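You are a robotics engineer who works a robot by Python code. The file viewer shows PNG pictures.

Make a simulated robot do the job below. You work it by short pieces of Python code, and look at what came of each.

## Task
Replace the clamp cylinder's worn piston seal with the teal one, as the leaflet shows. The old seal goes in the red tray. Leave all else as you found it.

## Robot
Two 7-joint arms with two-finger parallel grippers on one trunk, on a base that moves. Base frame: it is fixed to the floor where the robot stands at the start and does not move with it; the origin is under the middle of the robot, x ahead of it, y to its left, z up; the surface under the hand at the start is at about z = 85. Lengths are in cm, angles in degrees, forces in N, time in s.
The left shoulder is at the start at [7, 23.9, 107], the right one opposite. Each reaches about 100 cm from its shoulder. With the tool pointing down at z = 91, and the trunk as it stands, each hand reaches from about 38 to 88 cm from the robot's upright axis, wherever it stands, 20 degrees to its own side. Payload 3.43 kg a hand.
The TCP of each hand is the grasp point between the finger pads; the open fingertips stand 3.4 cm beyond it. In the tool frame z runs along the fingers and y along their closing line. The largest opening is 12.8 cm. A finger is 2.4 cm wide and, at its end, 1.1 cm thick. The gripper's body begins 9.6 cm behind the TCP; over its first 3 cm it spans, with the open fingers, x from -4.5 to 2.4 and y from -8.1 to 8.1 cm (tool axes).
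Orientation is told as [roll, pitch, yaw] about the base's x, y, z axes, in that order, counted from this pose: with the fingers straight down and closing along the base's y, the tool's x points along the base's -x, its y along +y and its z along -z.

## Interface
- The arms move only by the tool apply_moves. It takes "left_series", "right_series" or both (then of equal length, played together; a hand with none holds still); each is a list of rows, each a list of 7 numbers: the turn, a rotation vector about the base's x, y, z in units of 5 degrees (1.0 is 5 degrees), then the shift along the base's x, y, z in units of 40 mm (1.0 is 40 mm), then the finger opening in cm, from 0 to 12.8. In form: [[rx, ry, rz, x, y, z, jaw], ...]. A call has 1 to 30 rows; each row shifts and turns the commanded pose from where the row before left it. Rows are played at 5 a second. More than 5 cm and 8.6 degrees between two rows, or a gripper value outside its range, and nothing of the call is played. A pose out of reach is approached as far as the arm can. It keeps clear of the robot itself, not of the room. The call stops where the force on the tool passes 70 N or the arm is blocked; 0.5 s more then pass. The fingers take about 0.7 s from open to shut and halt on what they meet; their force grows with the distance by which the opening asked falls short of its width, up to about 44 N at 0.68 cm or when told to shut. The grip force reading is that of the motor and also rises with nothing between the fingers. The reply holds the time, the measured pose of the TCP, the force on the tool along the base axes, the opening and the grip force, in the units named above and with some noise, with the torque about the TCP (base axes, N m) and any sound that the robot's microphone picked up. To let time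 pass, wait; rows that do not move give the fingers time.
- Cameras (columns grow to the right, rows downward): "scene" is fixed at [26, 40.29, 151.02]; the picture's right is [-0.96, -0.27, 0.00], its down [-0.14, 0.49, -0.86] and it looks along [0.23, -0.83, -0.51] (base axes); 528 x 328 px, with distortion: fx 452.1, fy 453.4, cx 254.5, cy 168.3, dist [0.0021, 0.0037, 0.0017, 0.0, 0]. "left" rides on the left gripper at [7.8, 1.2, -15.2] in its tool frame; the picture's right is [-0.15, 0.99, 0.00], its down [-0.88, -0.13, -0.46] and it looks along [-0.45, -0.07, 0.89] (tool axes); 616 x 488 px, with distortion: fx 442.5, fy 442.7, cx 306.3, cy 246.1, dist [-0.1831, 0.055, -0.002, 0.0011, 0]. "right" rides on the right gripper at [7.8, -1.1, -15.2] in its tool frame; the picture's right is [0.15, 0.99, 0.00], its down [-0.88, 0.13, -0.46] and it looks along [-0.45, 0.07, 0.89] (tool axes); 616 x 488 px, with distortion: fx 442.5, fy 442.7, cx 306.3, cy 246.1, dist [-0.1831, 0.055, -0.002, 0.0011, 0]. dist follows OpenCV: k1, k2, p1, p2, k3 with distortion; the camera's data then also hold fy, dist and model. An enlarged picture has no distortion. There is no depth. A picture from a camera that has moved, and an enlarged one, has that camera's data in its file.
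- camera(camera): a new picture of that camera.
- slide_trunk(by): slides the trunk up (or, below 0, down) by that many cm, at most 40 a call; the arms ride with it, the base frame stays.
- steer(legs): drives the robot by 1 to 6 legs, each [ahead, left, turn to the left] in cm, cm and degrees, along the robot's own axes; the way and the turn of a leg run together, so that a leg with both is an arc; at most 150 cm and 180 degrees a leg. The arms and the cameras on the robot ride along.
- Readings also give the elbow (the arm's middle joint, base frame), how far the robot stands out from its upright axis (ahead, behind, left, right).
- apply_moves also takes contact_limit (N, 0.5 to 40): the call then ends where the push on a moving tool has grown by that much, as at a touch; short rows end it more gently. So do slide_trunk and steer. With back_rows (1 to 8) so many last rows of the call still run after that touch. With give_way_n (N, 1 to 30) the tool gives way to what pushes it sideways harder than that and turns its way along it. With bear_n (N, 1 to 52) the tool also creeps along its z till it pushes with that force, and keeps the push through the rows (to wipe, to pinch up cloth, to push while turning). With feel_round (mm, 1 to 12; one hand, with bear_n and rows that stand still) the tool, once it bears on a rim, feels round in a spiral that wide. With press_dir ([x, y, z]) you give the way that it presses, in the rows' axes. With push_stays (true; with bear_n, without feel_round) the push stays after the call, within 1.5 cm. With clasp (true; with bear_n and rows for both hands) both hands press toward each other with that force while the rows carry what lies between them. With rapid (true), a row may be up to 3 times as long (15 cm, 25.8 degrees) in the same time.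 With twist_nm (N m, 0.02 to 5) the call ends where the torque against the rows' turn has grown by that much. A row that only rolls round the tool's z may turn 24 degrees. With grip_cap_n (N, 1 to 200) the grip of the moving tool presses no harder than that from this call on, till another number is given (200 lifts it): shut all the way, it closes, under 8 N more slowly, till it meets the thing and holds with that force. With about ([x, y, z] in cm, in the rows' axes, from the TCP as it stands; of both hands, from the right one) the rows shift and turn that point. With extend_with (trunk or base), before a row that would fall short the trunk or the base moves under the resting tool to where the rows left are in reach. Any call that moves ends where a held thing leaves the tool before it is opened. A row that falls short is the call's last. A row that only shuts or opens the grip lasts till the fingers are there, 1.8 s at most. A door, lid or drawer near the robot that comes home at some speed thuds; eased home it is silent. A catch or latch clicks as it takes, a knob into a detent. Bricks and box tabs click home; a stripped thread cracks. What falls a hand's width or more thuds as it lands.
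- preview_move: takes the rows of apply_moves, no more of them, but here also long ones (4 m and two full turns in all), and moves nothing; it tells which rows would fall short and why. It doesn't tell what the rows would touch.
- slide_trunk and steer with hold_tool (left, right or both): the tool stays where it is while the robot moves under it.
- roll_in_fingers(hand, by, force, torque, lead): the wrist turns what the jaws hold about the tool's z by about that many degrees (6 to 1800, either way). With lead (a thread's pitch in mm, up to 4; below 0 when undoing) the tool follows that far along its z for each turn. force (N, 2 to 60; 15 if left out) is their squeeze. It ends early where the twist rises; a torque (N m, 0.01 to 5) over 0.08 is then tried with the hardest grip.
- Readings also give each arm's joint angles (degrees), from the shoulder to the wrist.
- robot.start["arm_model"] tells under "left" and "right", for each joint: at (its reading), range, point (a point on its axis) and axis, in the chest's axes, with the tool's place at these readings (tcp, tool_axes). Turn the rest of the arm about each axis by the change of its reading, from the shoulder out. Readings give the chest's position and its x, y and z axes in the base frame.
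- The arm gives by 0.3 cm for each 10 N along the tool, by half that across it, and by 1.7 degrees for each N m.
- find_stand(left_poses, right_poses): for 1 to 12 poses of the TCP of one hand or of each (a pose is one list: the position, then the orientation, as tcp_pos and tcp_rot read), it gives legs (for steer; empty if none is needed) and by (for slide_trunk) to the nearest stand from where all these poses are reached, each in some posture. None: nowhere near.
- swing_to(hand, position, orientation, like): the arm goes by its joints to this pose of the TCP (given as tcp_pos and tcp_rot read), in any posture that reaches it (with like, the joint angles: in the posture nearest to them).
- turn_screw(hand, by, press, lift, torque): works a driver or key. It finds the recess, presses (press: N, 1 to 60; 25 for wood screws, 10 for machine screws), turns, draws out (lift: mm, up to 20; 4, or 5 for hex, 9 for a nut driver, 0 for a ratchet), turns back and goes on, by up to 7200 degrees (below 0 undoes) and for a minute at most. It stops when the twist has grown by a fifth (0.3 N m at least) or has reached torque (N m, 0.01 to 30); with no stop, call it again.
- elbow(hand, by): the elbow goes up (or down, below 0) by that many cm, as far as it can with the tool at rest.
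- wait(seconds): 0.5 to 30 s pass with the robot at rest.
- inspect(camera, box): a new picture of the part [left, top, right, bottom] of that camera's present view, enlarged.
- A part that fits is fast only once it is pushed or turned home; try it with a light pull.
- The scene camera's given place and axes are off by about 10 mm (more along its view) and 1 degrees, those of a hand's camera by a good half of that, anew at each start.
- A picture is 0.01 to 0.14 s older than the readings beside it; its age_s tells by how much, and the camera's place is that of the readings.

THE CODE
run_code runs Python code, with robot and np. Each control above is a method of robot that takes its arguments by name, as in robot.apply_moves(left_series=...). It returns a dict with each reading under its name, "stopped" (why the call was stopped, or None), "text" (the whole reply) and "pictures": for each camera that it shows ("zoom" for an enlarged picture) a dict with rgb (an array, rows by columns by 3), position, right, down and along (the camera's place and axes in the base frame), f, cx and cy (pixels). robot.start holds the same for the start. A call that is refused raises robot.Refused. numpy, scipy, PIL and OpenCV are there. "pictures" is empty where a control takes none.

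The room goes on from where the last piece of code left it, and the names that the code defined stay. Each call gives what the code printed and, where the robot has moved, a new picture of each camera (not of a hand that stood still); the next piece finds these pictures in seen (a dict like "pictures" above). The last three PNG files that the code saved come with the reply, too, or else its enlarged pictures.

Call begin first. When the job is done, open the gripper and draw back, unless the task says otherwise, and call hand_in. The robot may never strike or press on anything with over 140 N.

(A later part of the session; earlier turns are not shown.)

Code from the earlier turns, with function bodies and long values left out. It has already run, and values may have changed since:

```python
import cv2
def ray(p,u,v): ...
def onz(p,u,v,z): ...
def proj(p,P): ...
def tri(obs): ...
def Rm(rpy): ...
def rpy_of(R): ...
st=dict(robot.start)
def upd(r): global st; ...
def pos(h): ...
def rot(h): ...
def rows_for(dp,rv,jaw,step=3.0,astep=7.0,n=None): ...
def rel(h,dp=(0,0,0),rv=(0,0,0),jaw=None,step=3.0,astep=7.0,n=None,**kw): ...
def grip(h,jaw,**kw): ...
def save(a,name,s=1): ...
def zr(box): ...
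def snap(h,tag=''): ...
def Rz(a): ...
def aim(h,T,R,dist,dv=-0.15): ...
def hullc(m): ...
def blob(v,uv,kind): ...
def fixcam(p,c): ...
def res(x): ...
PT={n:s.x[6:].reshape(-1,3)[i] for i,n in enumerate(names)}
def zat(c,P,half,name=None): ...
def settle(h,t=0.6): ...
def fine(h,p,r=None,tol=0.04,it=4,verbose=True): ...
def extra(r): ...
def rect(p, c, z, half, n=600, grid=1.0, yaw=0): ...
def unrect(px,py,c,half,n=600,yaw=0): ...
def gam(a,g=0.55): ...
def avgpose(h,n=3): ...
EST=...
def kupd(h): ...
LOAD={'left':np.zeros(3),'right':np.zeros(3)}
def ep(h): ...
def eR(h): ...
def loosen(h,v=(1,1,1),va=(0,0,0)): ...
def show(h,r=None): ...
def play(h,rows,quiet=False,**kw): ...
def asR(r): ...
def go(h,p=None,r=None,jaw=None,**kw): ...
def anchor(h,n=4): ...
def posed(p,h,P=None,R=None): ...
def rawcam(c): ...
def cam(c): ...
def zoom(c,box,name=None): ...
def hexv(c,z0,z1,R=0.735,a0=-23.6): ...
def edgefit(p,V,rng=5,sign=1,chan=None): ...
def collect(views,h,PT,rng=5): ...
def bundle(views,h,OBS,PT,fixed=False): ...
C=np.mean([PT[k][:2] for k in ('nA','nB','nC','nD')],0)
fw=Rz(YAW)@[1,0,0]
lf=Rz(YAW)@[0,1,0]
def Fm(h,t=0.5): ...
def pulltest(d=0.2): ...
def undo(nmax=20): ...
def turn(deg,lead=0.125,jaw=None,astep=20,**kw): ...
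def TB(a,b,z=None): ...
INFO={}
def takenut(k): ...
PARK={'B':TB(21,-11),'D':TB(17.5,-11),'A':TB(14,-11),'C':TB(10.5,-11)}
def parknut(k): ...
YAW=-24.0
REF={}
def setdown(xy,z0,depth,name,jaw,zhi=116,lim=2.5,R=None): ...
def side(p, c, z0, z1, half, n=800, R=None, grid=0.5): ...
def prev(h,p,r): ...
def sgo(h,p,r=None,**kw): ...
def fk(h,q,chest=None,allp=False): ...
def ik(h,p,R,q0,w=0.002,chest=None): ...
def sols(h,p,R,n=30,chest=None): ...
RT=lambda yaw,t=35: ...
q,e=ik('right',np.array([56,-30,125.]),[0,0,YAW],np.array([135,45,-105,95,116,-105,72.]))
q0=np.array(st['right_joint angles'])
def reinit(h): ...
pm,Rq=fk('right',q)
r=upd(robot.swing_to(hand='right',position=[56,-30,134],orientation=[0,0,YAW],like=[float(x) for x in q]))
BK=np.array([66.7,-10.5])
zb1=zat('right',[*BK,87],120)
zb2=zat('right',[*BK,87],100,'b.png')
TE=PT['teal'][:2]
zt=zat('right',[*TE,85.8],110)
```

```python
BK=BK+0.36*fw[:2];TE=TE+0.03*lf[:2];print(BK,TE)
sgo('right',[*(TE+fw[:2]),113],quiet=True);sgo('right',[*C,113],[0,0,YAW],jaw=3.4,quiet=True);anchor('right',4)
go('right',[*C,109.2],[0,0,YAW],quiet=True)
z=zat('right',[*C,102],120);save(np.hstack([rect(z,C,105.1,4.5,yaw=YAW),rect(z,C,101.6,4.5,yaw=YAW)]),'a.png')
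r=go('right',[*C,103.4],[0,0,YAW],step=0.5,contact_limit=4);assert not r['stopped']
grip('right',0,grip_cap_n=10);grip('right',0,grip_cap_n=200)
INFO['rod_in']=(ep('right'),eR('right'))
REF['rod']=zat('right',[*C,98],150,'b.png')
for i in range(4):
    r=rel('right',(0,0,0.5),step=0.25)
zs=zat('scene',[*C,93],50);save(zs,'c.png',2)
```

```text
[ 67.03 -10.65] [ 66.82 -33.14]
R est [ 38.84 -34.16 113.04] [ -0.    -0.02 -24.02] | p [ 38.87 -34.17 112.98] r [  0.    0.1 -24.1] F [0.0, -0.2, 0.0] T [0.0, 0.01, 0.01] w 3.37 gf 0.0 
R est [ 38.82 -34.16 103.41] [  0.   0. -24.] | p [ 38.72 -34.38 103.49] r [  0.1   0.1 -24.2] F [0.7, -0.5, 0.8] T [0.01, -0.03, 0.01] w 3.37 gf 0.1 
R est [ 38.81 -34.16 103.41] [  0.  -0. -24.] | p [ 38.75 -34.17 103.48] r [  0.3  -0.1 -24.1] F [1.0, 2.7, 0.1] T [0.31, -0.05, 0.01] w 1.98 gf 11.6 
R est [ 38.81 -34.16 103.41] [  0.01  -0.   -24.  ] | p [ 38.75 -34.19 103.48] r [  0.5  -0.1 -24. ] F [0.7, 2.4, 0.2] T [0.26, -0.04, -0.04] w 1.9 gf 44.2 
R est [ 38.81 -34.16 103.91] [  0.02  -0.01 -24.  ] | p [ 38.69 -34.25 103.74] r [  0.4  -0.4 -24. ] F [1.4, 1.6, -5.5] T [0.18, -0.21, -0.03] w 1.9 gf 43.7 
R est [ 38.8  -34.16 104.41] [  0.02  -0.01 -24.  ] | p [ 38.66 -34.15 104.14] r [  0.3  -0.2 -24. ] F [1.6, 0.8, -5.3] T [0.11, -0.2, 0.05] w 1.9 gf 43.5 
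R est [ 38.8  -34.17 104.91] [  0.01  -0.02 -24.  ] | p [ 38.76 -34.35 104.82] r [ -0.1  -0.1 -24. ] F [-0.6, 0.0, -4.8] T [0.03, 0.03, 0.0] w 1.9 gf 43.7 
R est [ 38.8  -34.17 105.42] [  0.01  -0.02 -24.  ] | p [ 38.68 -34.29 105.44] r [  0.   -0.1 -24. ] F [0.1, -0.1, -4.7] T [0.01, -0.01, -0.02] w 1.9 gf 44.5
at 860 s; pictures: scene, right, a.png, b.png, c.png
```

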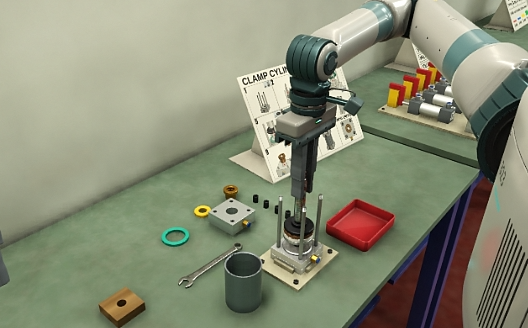

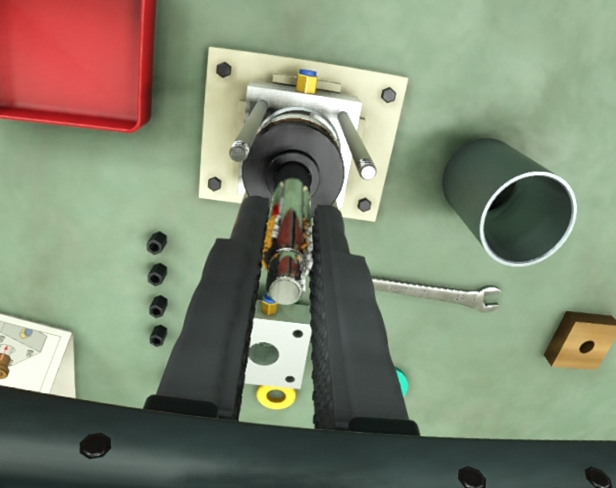

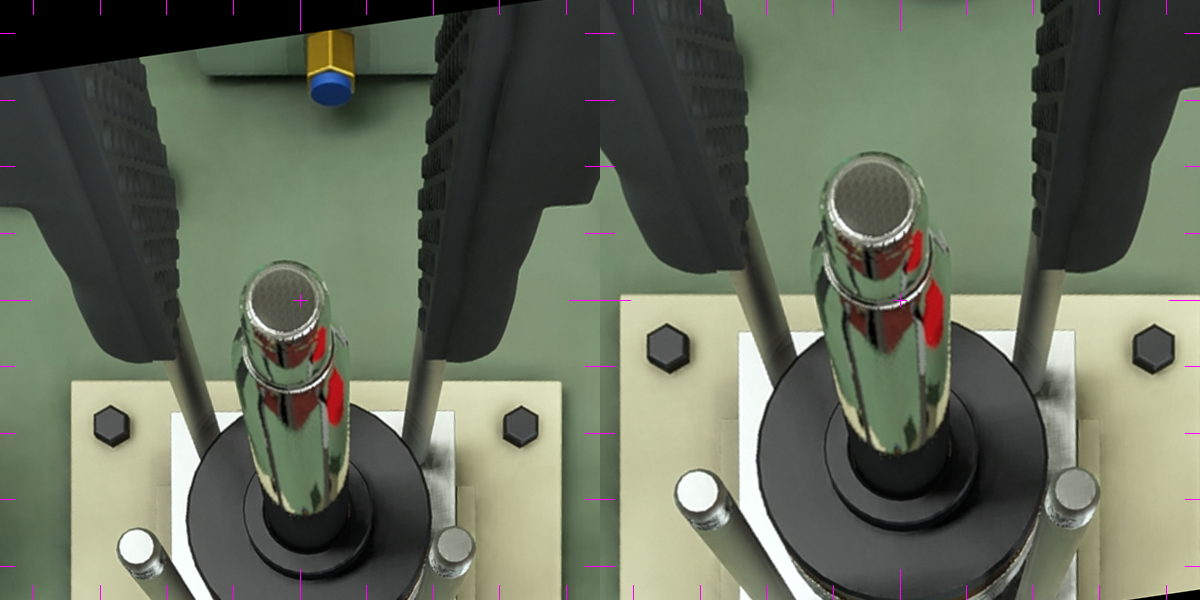

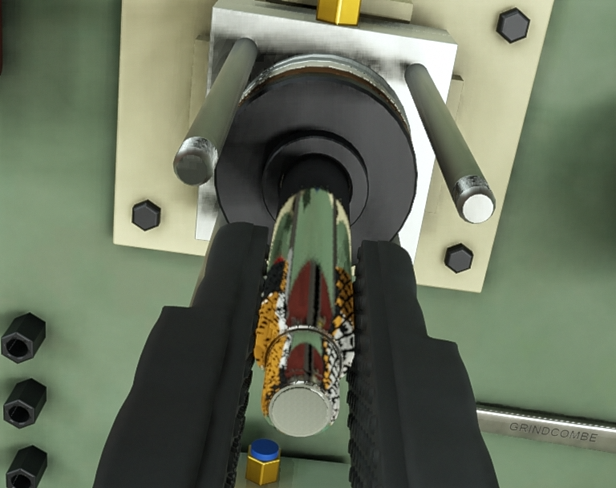

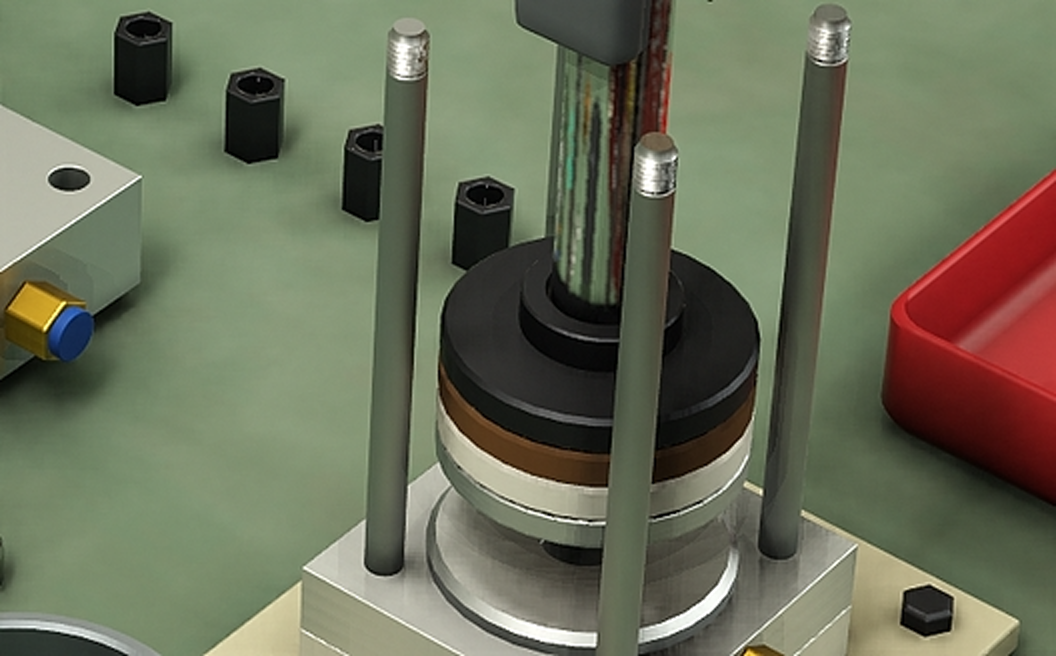

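```python
LOAD['right']=np.array([0,0,-5.])
r=rel('right',(0,0,15),step=0.6,contact_limit=5);assert not r['stopped']
zs=zat('scene',[*C,104],50);save(zs,'c.png',2)
sgo('right',[*BK,120.4],[0,0,YAW],step=2,quiet=True)
sgo('right',[*BK,106],[0,0,YAW],step=2,quiet=True);anchor('right',4)
z=zat('right',[*BK,92],110,'b.png')
zd=ep('right')[2]-(103.41-92.4)-0.15
save(np.hstack([gam(rect(z,ep('right'),zd,4.5,yaw=YAW)),rect(z,BK,87,4.5,yaw=YAW)]),'a.png')
```

```text
R est [ 38.79 -34.18 120.42] [  0.01  -0.02 -24.  ] | p [ 38.64 -34.38 120.48] r [ -0.1  -0.1 -24. ] F [-0.4, 0.1, -4.1] T [-0.02, 0.0, 0.03] w 1.9 gf 44.3 
R est [ 67.05 -10.69 106.  ] [ -0.    -0.14 -24.  ] | p [ 67.04 -10.73 106.03] r [  0.   -0.3 -24. ] F [-0.1, 0.7, -4.8] T [0.0, -0.01, 0.02] w 1.93 gf 44.1
at 876 s; pictures: scene, right, c.png, b.png, a.png
```

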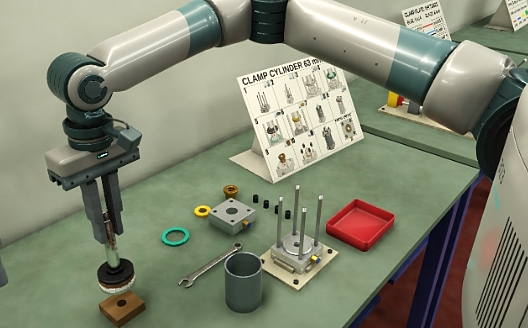

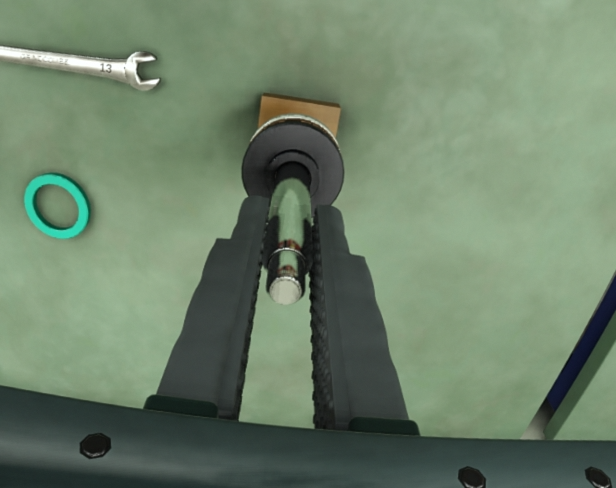

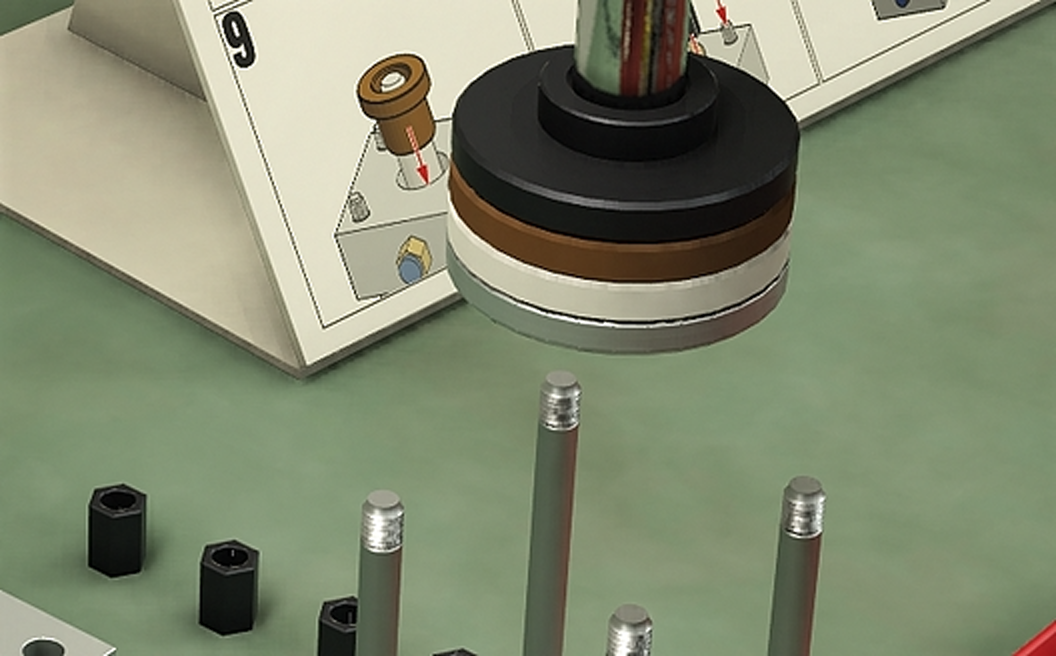

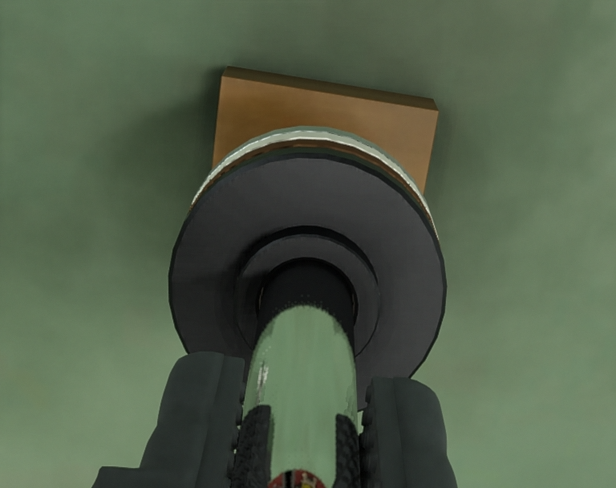

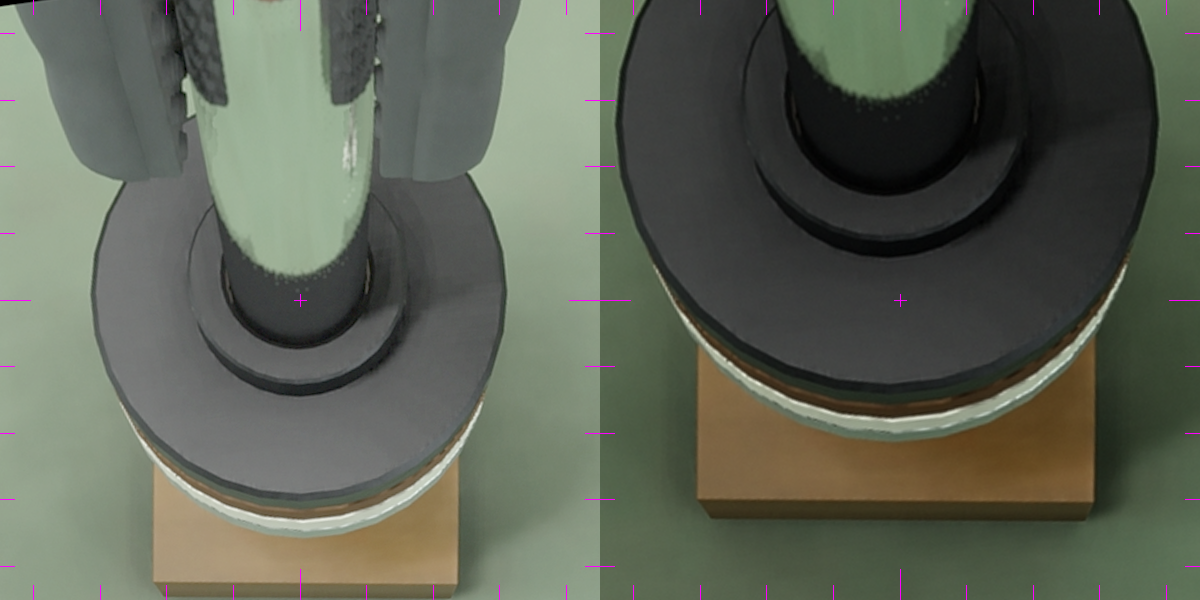

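```python
tgt=ep('right')[:2]*0+BK+(-0.1*fw+0.05*lf)[:2]
go('right',[*tgt,104],[0,0,YAW],step=0.5)
r=rel('right',(0,0,-3.6),step=0.12,contact_limit=4.5);settle('right')
zs=zat('scene',[*BK,89],44);save(zs,'c.png',2)
z=zat('right',[*BK,89],110,'b.png')
```

```text
R est [ 66.95 -10.56 104.02] [  0.   0. -24.] | p [ 66.91 -10.5  104.2 ] r [  0.   -0.3 -24. ] F [-0.2, -0.5, -5.3] T [-0.01, -0.02, 0.0] w 1.93 gf 44.2 
R est [ 66.94 -10.55 101.  ] [  0.   0. -24.] | p [ 66.76 -10.44 101.  ] r [ -0.1  -0.4 -24. ] F [-0.2, -1.2, -2.5] T [-0.06, -0.02, -0.02] w 1.93 gf 44.3 STOP:stopped in row 29 (right hand): the force on the tool changed by as much as was asked; the commanded pose now 
R est [ 66.94 -10.55 101.  ] [  0.   0. -24.] | p [ 66.76 -10.44 101.  ] r [ -0.1  -0.4 -24. ] F [-0.5, -0.4, -2.5] T [-0.07, 0.0, -0.02] w 1.93 gf 44.2
at 885 s; pictures: scene, right, c.png, b.png
```

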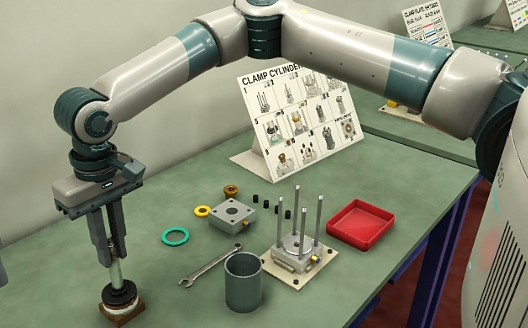

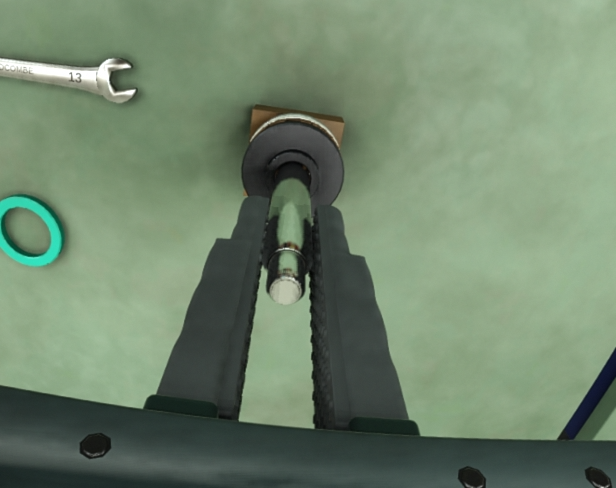

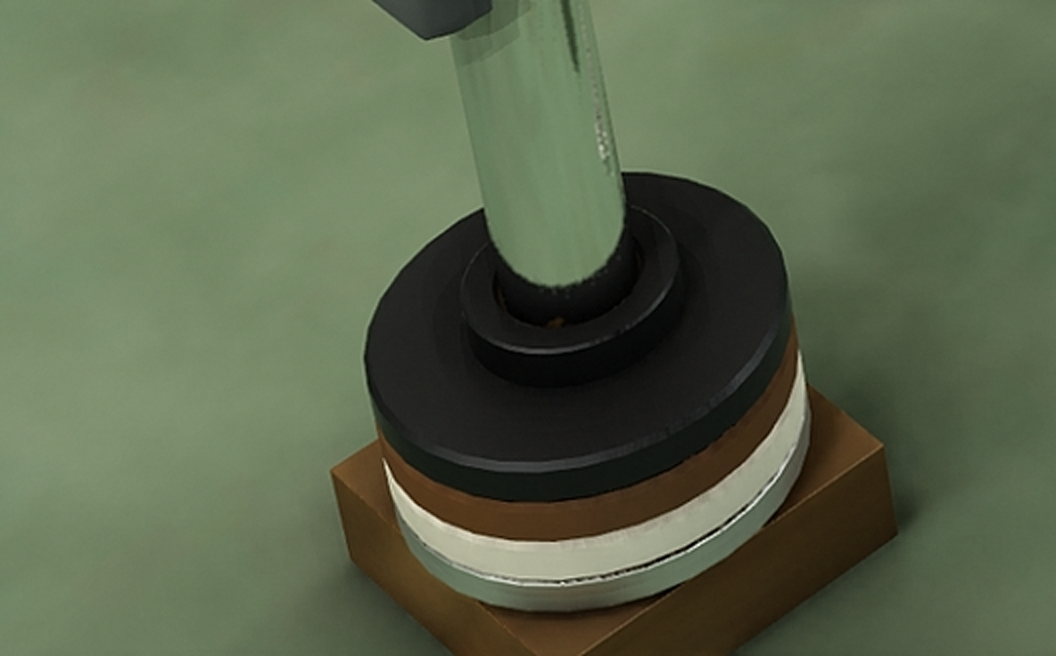

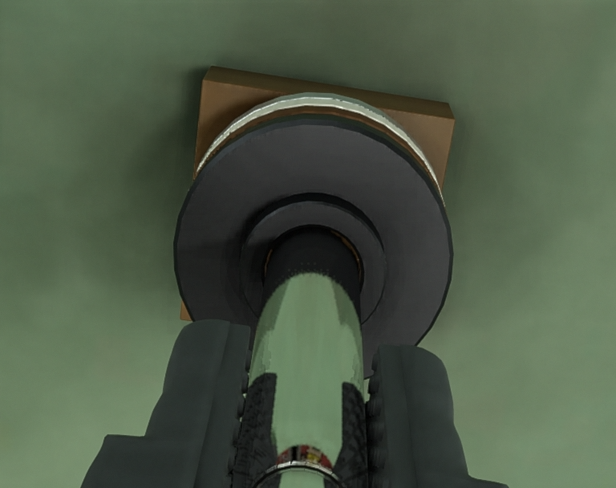

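```python
rel('right',(0,0,-0.08));LOAD['right']=np.zeros(3)
INFO['rod_blk']=(ep('right'),eR('right'))
grip('right',3.4)
rel('right',(0,0,8),step=1,quiet=True);go('right',np.r_[BK,108]+fw*4,[0,0,YAW],jaw=12.8,quiet=True);anchor('right',4)
z1=zat('right',[*BK,90.8],52);
z=zat('right',[*BK,92],110)
save(np.hstack([gam(rect(z,BK,90.0,4.5,yaw=YAW)),rect(z,BK,102.7,4.5,yaw=YAW)]),'a.png')
RTL=RT(YAW+90,35)
sgo('right',np.r_[BK,110]-lf*9,RTL,quiet=True);sgo('right',np.r_[BK,94]-lf*7,RTL,quiet=True);anchor('right',4)
z2=zat('right',[*BK,90.5],60)
save(np.hstack([gam(z1['rgb']),gam(z2['rgb'][::-1,::-1])]),'b.png')
z3=zat('right',[*BK,89],100)
save(gam(side(z3,BK,85,92,4,R=3.1),0.8),'c.png')
print(st['right_joint angles'],st['right_elbow'])
```

```text
R est [ 66.94 -10.55 100.92] [  0.   0. -24.] | p [ 66.75 -10.44 100.99] r [ -0.1  -0.4 -24. ] F [0.0, -0.1, -3.7] T [-0.04, -0.05, -0.01] w 1.93 gf 44.3 
R est [ 66.95 -10.54 100.94] [  0.02   0.   -24.  ] | p [ 67.   -10.41 100.97] r [  0.2   0.  -24. ] F [-0.1, -0.1, -0.4] T [-0.01, 0.0, 0.04] w 3.4 gf 0.0 
R est [ 70.69 -12.3  107.97] [  0.02   0.01 -24.  ] | p [ 70.94 -12.21 107.88] r [  0.    0.1 -24. ] F [0.3, 0.9, -0.7] T [0.02, -0.02, -0.01] w 12.78 gf 0.1 
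R est [ 64.08 -17.    93.98] [  0.1  -35.09  65.88] | p [ 63.96 -17.05  93.99] r [  0.4 -35.2  65.6] F [-0.7, 1.0, -0.2] T [-0.01, -0.04, -0.02] w 12.78 gf 0.1 
[84.2, 49.3, -102.1, 103.6, 91.4, -40.6, -15.4] [36.86, -54.18, 122.83]
at 901 s; pictures: scene, right, a.png, b.png, c.png
```

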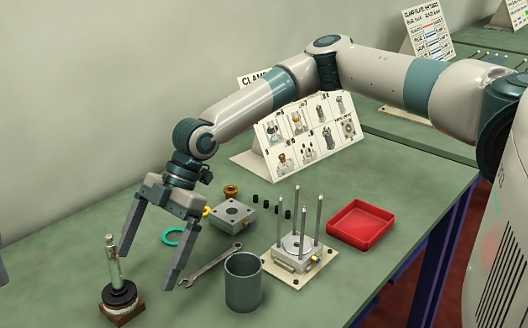

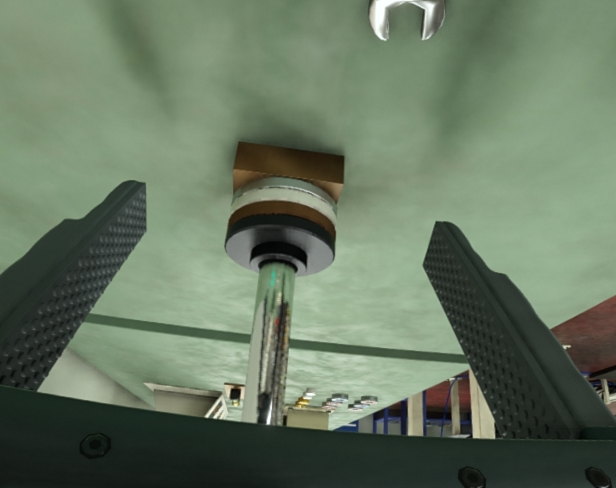

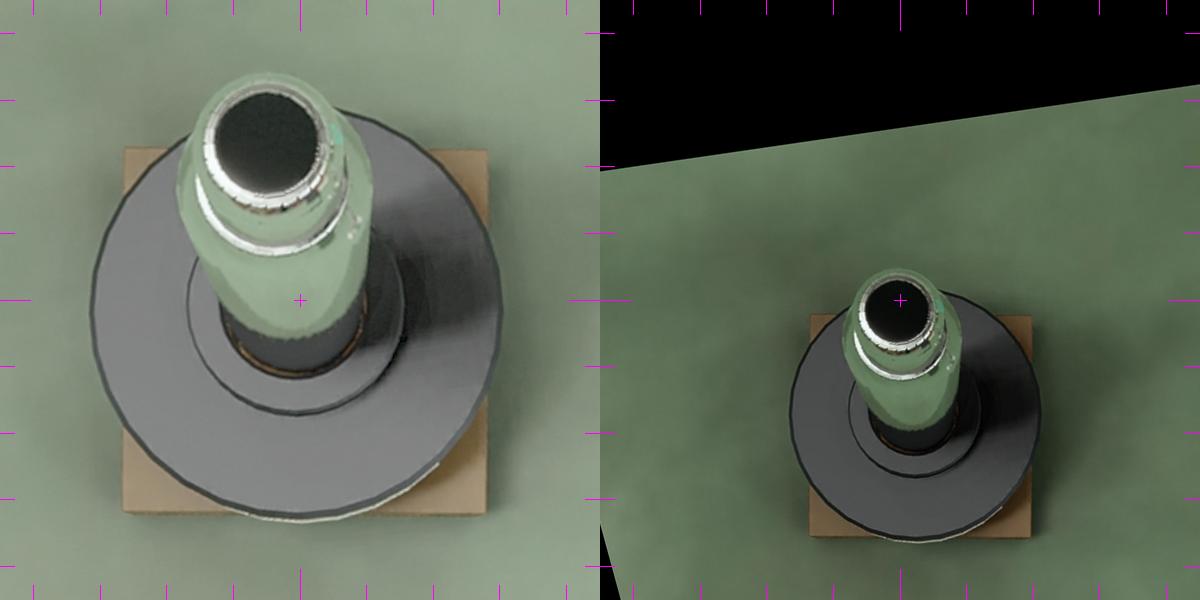

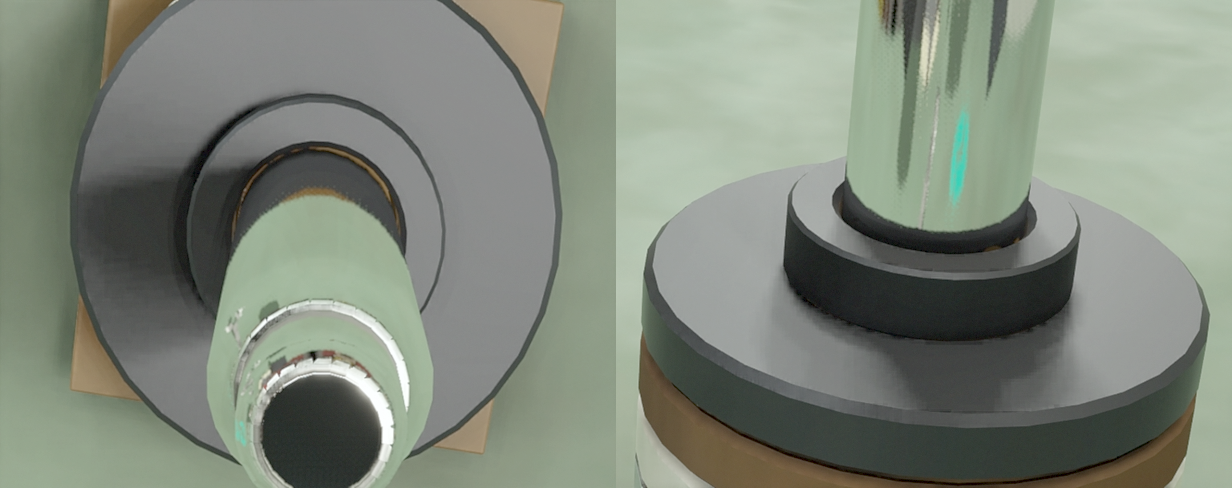

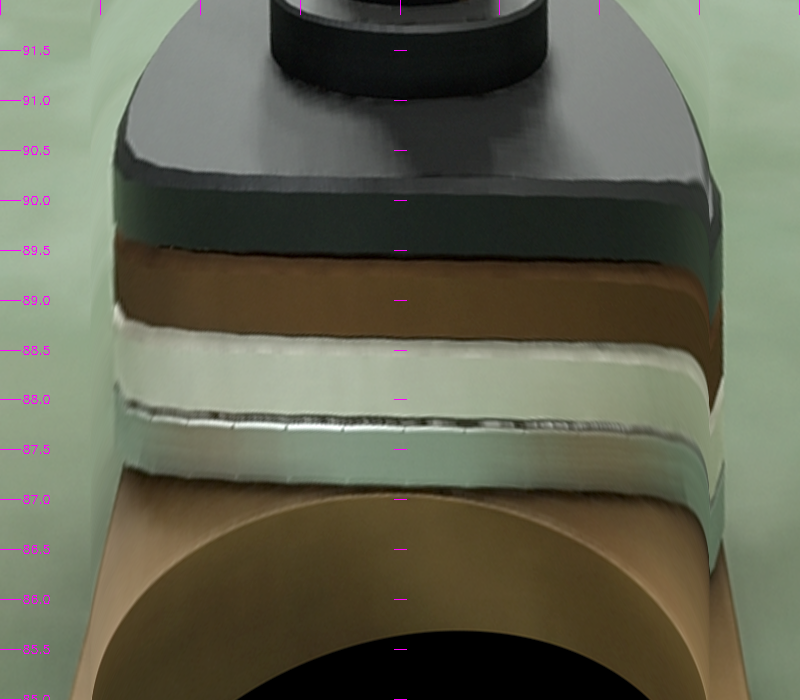

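```python
PB=BK+(-0.2*fw+0.05*lf)[:2];print(PB)
rows=rows_for(np.array([0,-6,-4.]),np.array([0,0,276.]),4.0,n=34)
print(robot.preview_move(left_series=[[float(x) for x in q] for q in rows_for(np.array([0,-6,-4.]),np.array([0,0,276.]),4.0,n=30)])['text'])
r=rel('left',(0,-6,-4),(0,0,276),jaw=4.0,astep=8);print(st['left_joint angles'],st['left_elbow'])
RL=Rm([0,0,YAW-90])
print(prev('left',[*PB,110],RL))
```

```text
[ 66.87 -10.52]
every row is in reach
L est [ 62.22  16.66 119.71] [  -0.22   -0.28 -113.98] | p [ 62.19  16.73 119.66] r [  -0.3   -0.3 -114. ] F [0.1, 0.3, -0.3] T [-0.03, -0.01, -0.02] w 3.99 gf 0.1 
[126.4, 28.2, -120.5, 93.1, -58.3, 78.8, 119.0] [39.76, 41.52, 148.48]
True
at 909 s; pictures: scene, left
```

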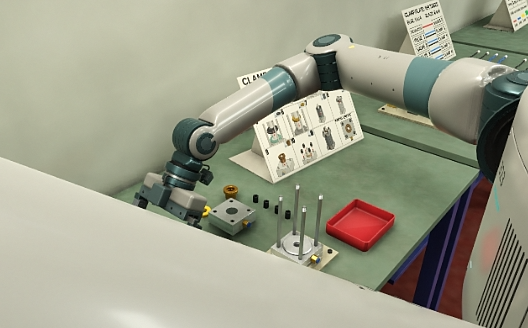

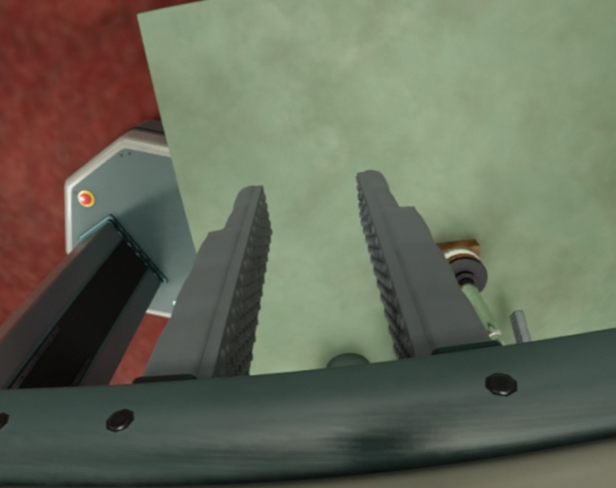

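```python
r=upd(robot.elbow(hand='left',by=-18));extra(r);print(st['left_joint angles'],st['left_elbow'])
sgo('left',[*PB,111],RL,step=2);anchor('left',4);print(st['left_joint angles'],st['left_elbow'])
zl=zat('left',[*PB,100],130,'a.png')
save(np.hstack([rect(zl,PB,102.7,4.5,yaw=YAW),gam(rect(zl,PB,90.05,4.5,yaw=YAW))]),'b.png')
```

```text
[92.6, 30.7, -68.4, 93.7, -85.8, 112.7, 130.2] [45.47, 43.29, 130.16]
L est [ 66.95 -10.51 111.  ] [   0.     -0.06 -114.  ] | p [ 67.16 -10.5  111.01] r [   0.    -0.2 -114. ] F [0.1, -0.2, -0.5] T [0.0, 0.0, -0.03] w 3.99 gf 0.1 
L est [ 66.97 -10.53 111.01] [   0.12    0.04 -113.96] | p [ 66.89 -10.4  111.01] r [   0.4   -0.1 -113.7] F [0.2, -0.9, 0.8] T [0.01, -0.02, 0.01] w 3.99 gf 0.1 
[96.6, -2.1, -88.3, 63.4, -85.2, 93.8, 132.0] [49.47, 19.09, 132.18]
at 918 s; pictures: scene, left, a.png, b.png
```

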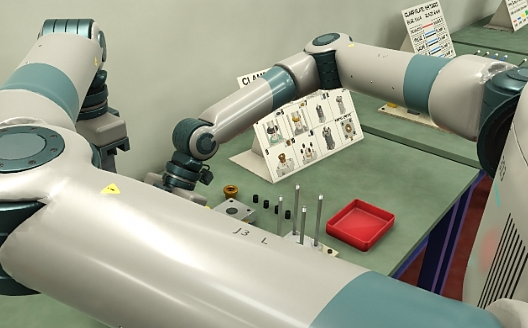

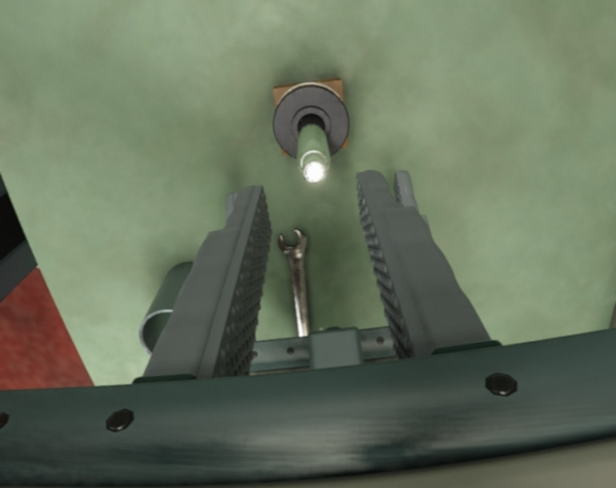

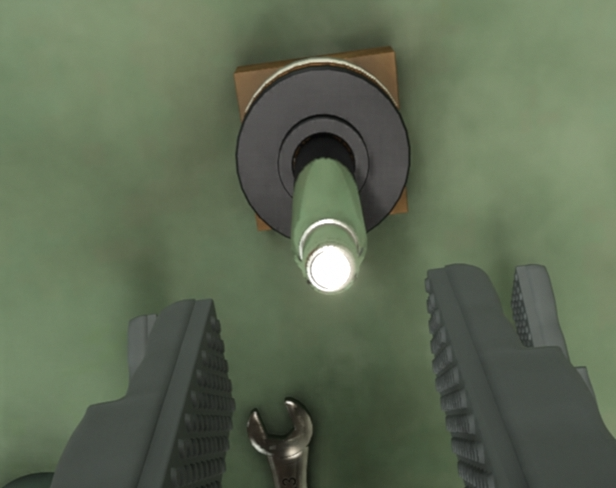

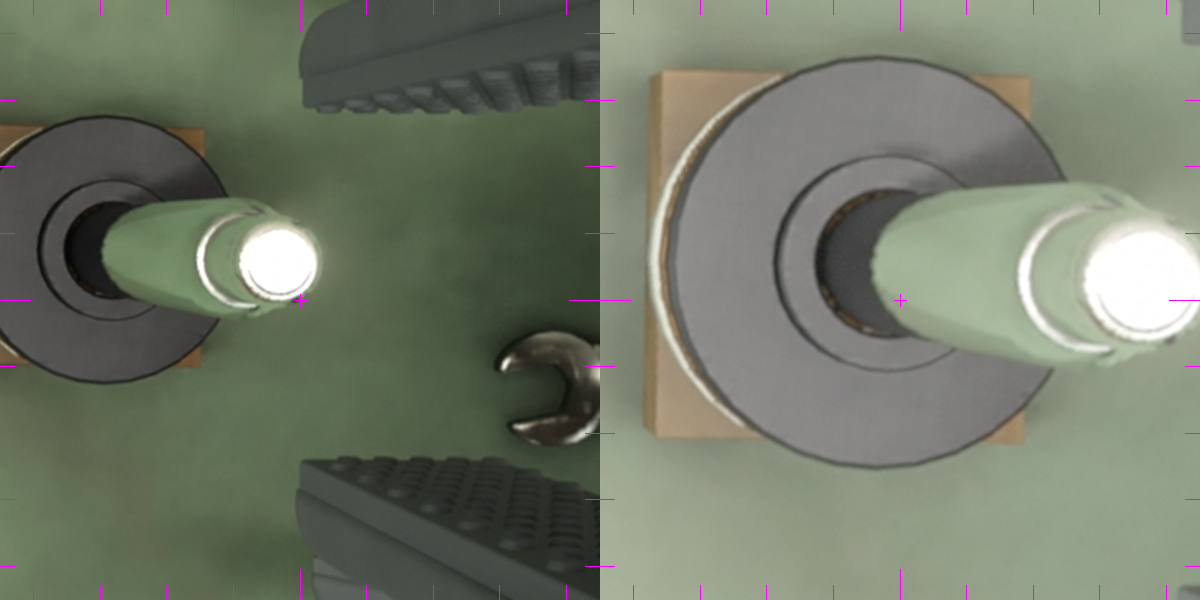

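```python
r=go('left',[*PB,101],RL,step=0.6,contact_limit=4);assert not r['stopped']
zl=zat('left',[*PB,98],120,'a.png')
grip('left',0,grip_cap_n=6);settle('left')
grip('left',0,grip_cap_n=200);settle('left')
zl=zat('left',[*PB,98],120,'b.png')
```

```text
L est [ 66.83 -10.51 101.01] [   0.03    0.01 -113.97] | p [ 66.55 -10.46 101.06] r [   0.2    0.1 -113.8] F [0.2, -0.2, 0.2] T [0.0, 0.03, -0.01] w 3.99 gf 0.1 
L est [ 66.82 -10.5  101.  ] [   0.03    0.01 -113.97] | p [ 66.76 -10.43 100.94] r [   0.2    0.2 -113.8] F [1.2, -0.9, 0.2] T [-0.17, -0.21, -0.04] w 2.04 gf 8.6 
L est [ 66.82 -10.5  101.  ] [   0.03    0.01 -113.97] | p [ 66.75 -10.42 100.95] r [   0.3    0.2 -113.8] F [1.9, -1.1, 0.5] T [-0.1, -0.2, -0.02] w 2.04 gf 8.3 
L est [ 66.81 -10.5  101.  ] [   0.03    0.01 -113.97] | p [ 66.8  -10.43 100.94] r [   0.7   -0.1 -113.9] F [4.1, -0.2, -0.4] T [-0.1, -0.4, 0.0] w 1.94 gf 40.6 
L est [ 66.81 -10.5  101.  ] [   0.03    0.01 -113.97] | p [ 66.8  -10.43 100.94] r [   0.7   -0.1 -113.9] F [3.7, -2.0, -0.8] T [-0.14, -0.39, -0.01] w 1.94 gf 40.3
at 927 s; pictures: scene, left, a.png, b.png
```

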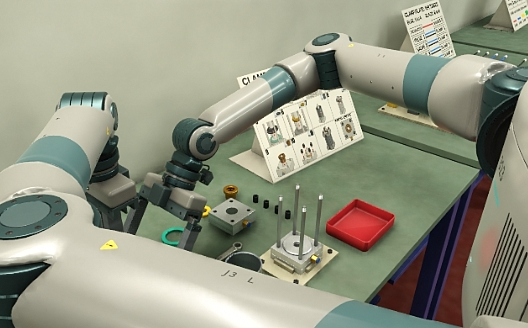

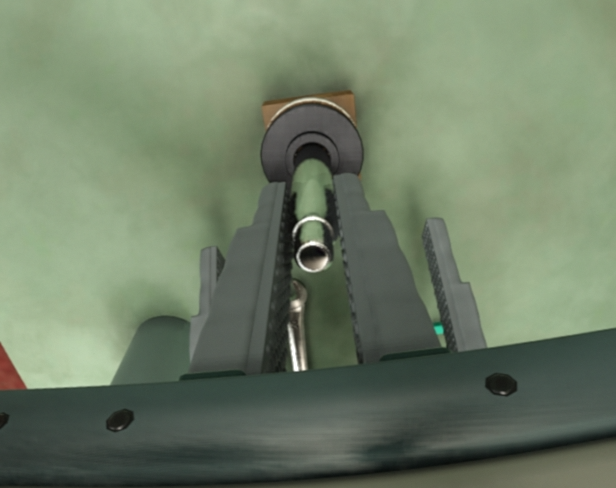

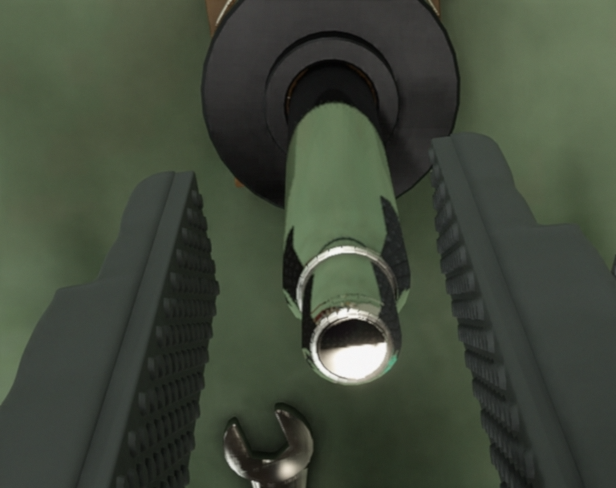

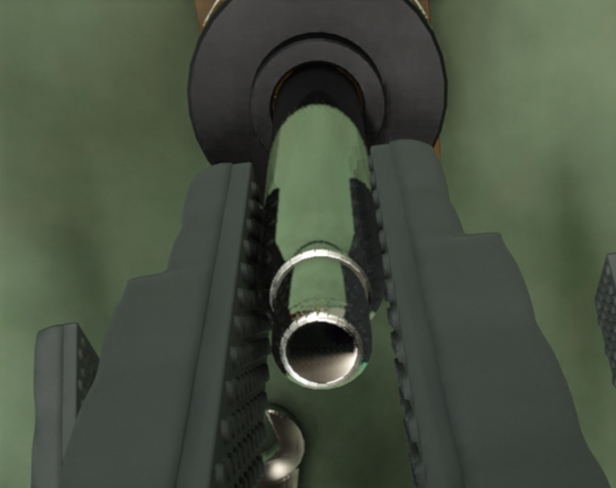

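```python
rel('left',fw*0.2);settle('left')
G=np.array([0.8,0,3.4])
def tipgo(P,R,**kw): return go('right',np.array(P)-R@G,R,**kw)
def tip(): return ep('right')+eR('right')@G
print(prev('right',np.array([*PB,90.5])-RTL@G,RTL))
tipgo(np.r_[PB,91.5]-lf*4,RTL,jaw=4.6,step=1,contact_limit=4)
tipgo(np.r_[PB,91.0],RTL,step=0.5,contact_limit=4);print(tip())
z3=zat('right',[*PB,90],90);save(gam(z3['rgb'][::-1,::-1],0.7),'a.png',1.5)
save(gam(side(z3,PB,86.5,93,4),0.7),'b.png')
```

```text
L est [ 66.99 -10.58 101.  ] [   0.03    0.01 -113.97] | p [ 66.95 -10.54 101.03] r [   0.1    0.  -113.9] F [0.9, -0.8, 0.6] T [0.0, -0.11, -0.02] w 1.94 gf 39.8 
L est [ 66.99 -10.58 101.  ] [   0.03    0.01 -113.97] | p [ 66.94 -10.53 101.04] r [   0.1    0.  -113.9] F [1.5, -1.1, 0.4] T [-0.04, -0.09, -0.01] w 1.94 gf 40.1 
True
R est [ 64.7  -15.36  94.74] [ -0.01 -35.02  65.99] | p [ 64.77 -15.47  94.7 ] r [ -0.1 -35.2  65.9] F [0.3, -0.4, -0.3] T [0.01, 0.0, 0.06] w 4.61 gf 0.1 
R est [ 66.34 -11.71  94.23] [ -0. -35.  66.] | p [ 66.32 -11.75  94.08] r [ -0.1 -35.2  65.9] F [0.7, -0.7, -1.4] T [0.0, -0.02, -0.02] w 4.61 gf 0.2 
[ 66.86 -10.52  90.99]
at 933 s; pictures: scene, right, a.png, b.png
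```

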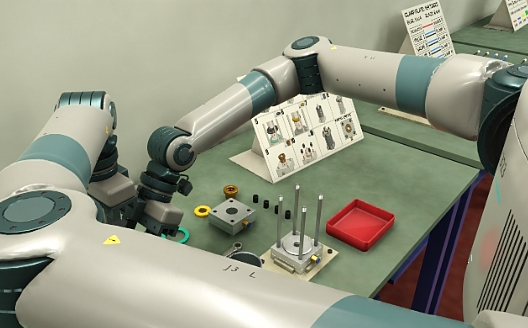

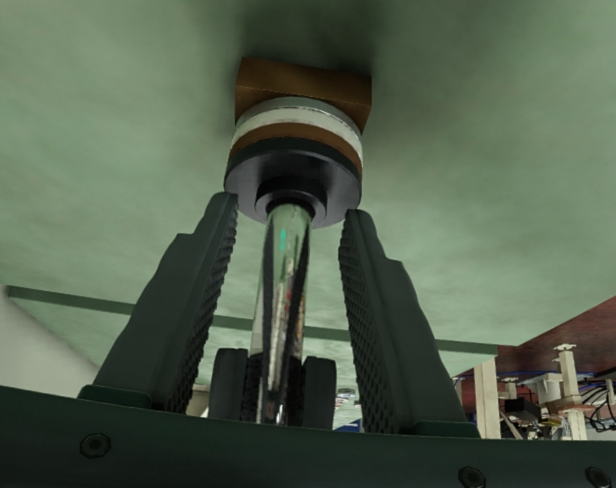

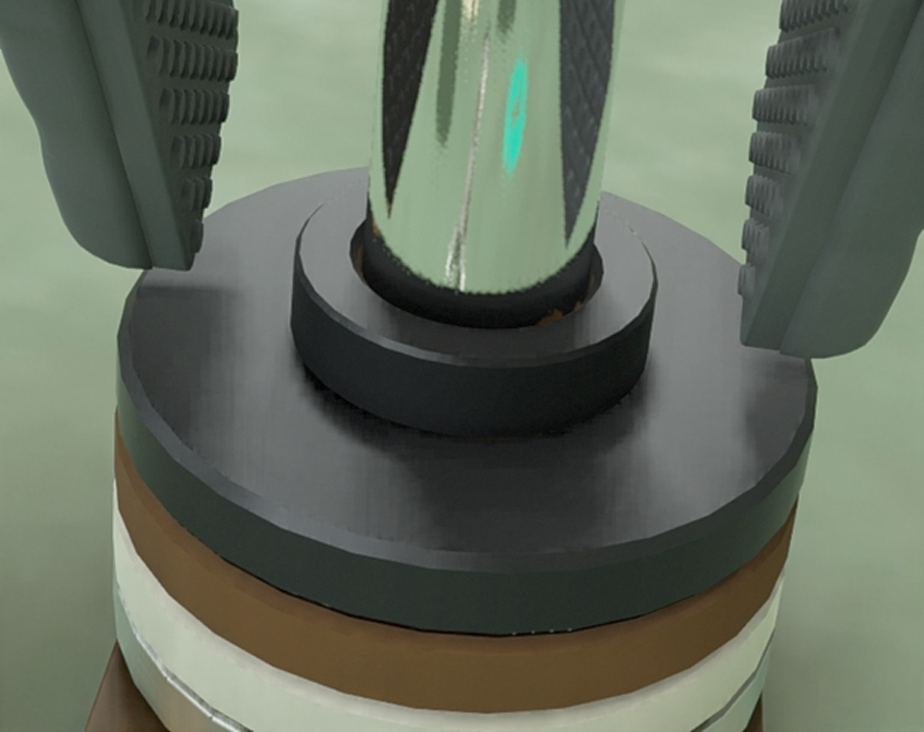

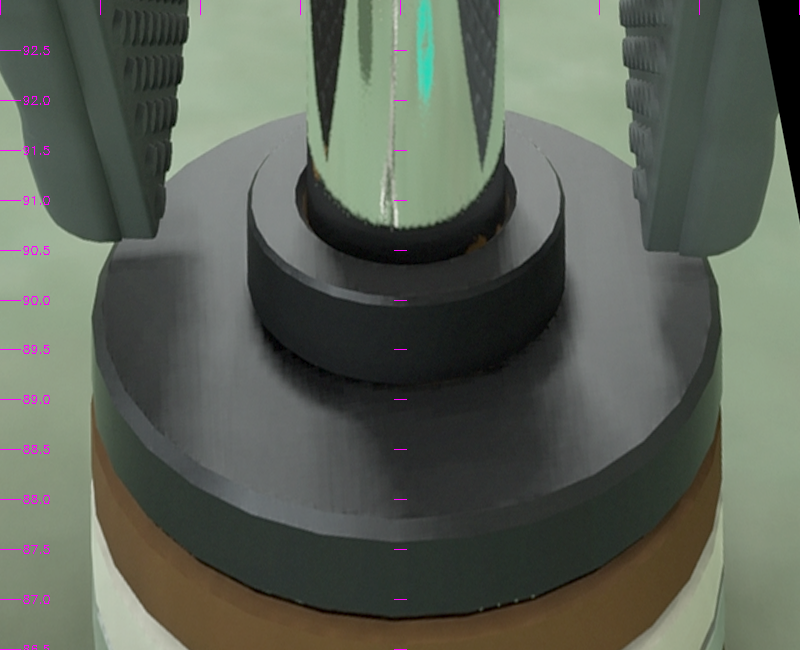

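```python
r=rel('right',(0,0,-1.1),step=0.07,contact_limit=2.5);print(tip())
rel('right',(0,0,0.05))
grip('right',0,grip_cap_n=10);grip('right',0,grip_cap_n=200)
INFO['disc_blk']=(ep('right'),eR('right'))
z3=zat('right',[*PB,90],90);save(gam(z3['rgb'][::-1,::-1],0.7),'a.png',1.5)
rel('left',(0,0,-0.25))
for i in range(12):
    r=rel('right',(0,0,0.12),quiet=True);extra(r)
    F=st['right_contact_force'];print(i,pos('right'),F,st['left_contact_force'],st['right_grip_width'])
    if F[2]<-17 or (i>2 and F[2]>-3): break
z3=zat('right',[*PB,90],90);save(gam(z3['rgb'][::-1,::-1],0.7),'b.png',1.5)
```

```text
R est [ 66.34 -11.71  93.71] [ -0. -35.  66.] | p [ 66.36 -11.77  93.71] r [ -0.1 -35.2  66. ] F [0.5, 1.1, 2.1] T [0.0, -0.03, 0.0] w 4.61 gf 0.1 STOP:stopped in row 12 (right hand): the force on the tool changed by as much as was asked; the commanded pose now 
[ 66.87 -10.53  90.47]
R est [ 66.34 -11.71  93.75] [ -0. -35.  66.] | p [ 66.33 -11.74  93.72] r [ -0.1 -35.2  65.9] F [-0.7, -0.2, 0.2] T [-0.01, 0.0, 0.0] w 4.62 gf 0.3 
R est [ 66.34 -11.71  93.72] [ -0. -35.  66.] | p [ 66.35 -11.72  93.66] r [ -0.2 -35.2  66. ] F [2.2, -2.6, 0.9] T [-0.09, -0.1, 0.01] w 3.02 gf 8.6 
R est [ 66.34 -11.71  93.72] [ -0. -35.  66.] | p [ 66.34 -11.72  93.66] r [ -0.3 -35.2  66. ] F [3.2, -1.8, 0.7] T [-0.06, -0.03, -0.03] w 2.97 gf 42.6 
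L est [ 66.99 -10.58 100.75] [   0.03    0.01 -113.97] | p [ 66.95 -10.52 101.03] r [   0.2    0.  -114. ] F [-1.0, -1.4, 4.2] T [-0.04, -0.08, -0.01] w 1.94 gf 39.7 
0 [ 66.34 -11.72  93.66] [4.5, -0.9, -0.5] [-0.4, -1.0, 5.6] 2.97
1 [ 66.34 -11.72  93.66] [4.6, -0.7, -2.3] [0.1, -0.7, 4.5] 2.97
2 [ 66.35 -11.71  93.66] [3.5, -0.8, -5.3] [-0.6, -0.8, 5.5] 2.97
3 [ 66.35 -11.7   93.67] [5.4, 0.6, -10.2] [-2.0, -0.6, 6.5] 2.97
4 [ 66.35 -11.72  93.69] [6.1, 0.8, -11.9] [-1.0, -0.3, 7.3] 2.97
  >> heard: pop
5 [ 66.27 -11.83  94.37] [2.3, -1.0, -1.3] [-0.6, -0.8, 5.1] 2.97
at 941 s; pictures: scene, right, a.png, b.png
```

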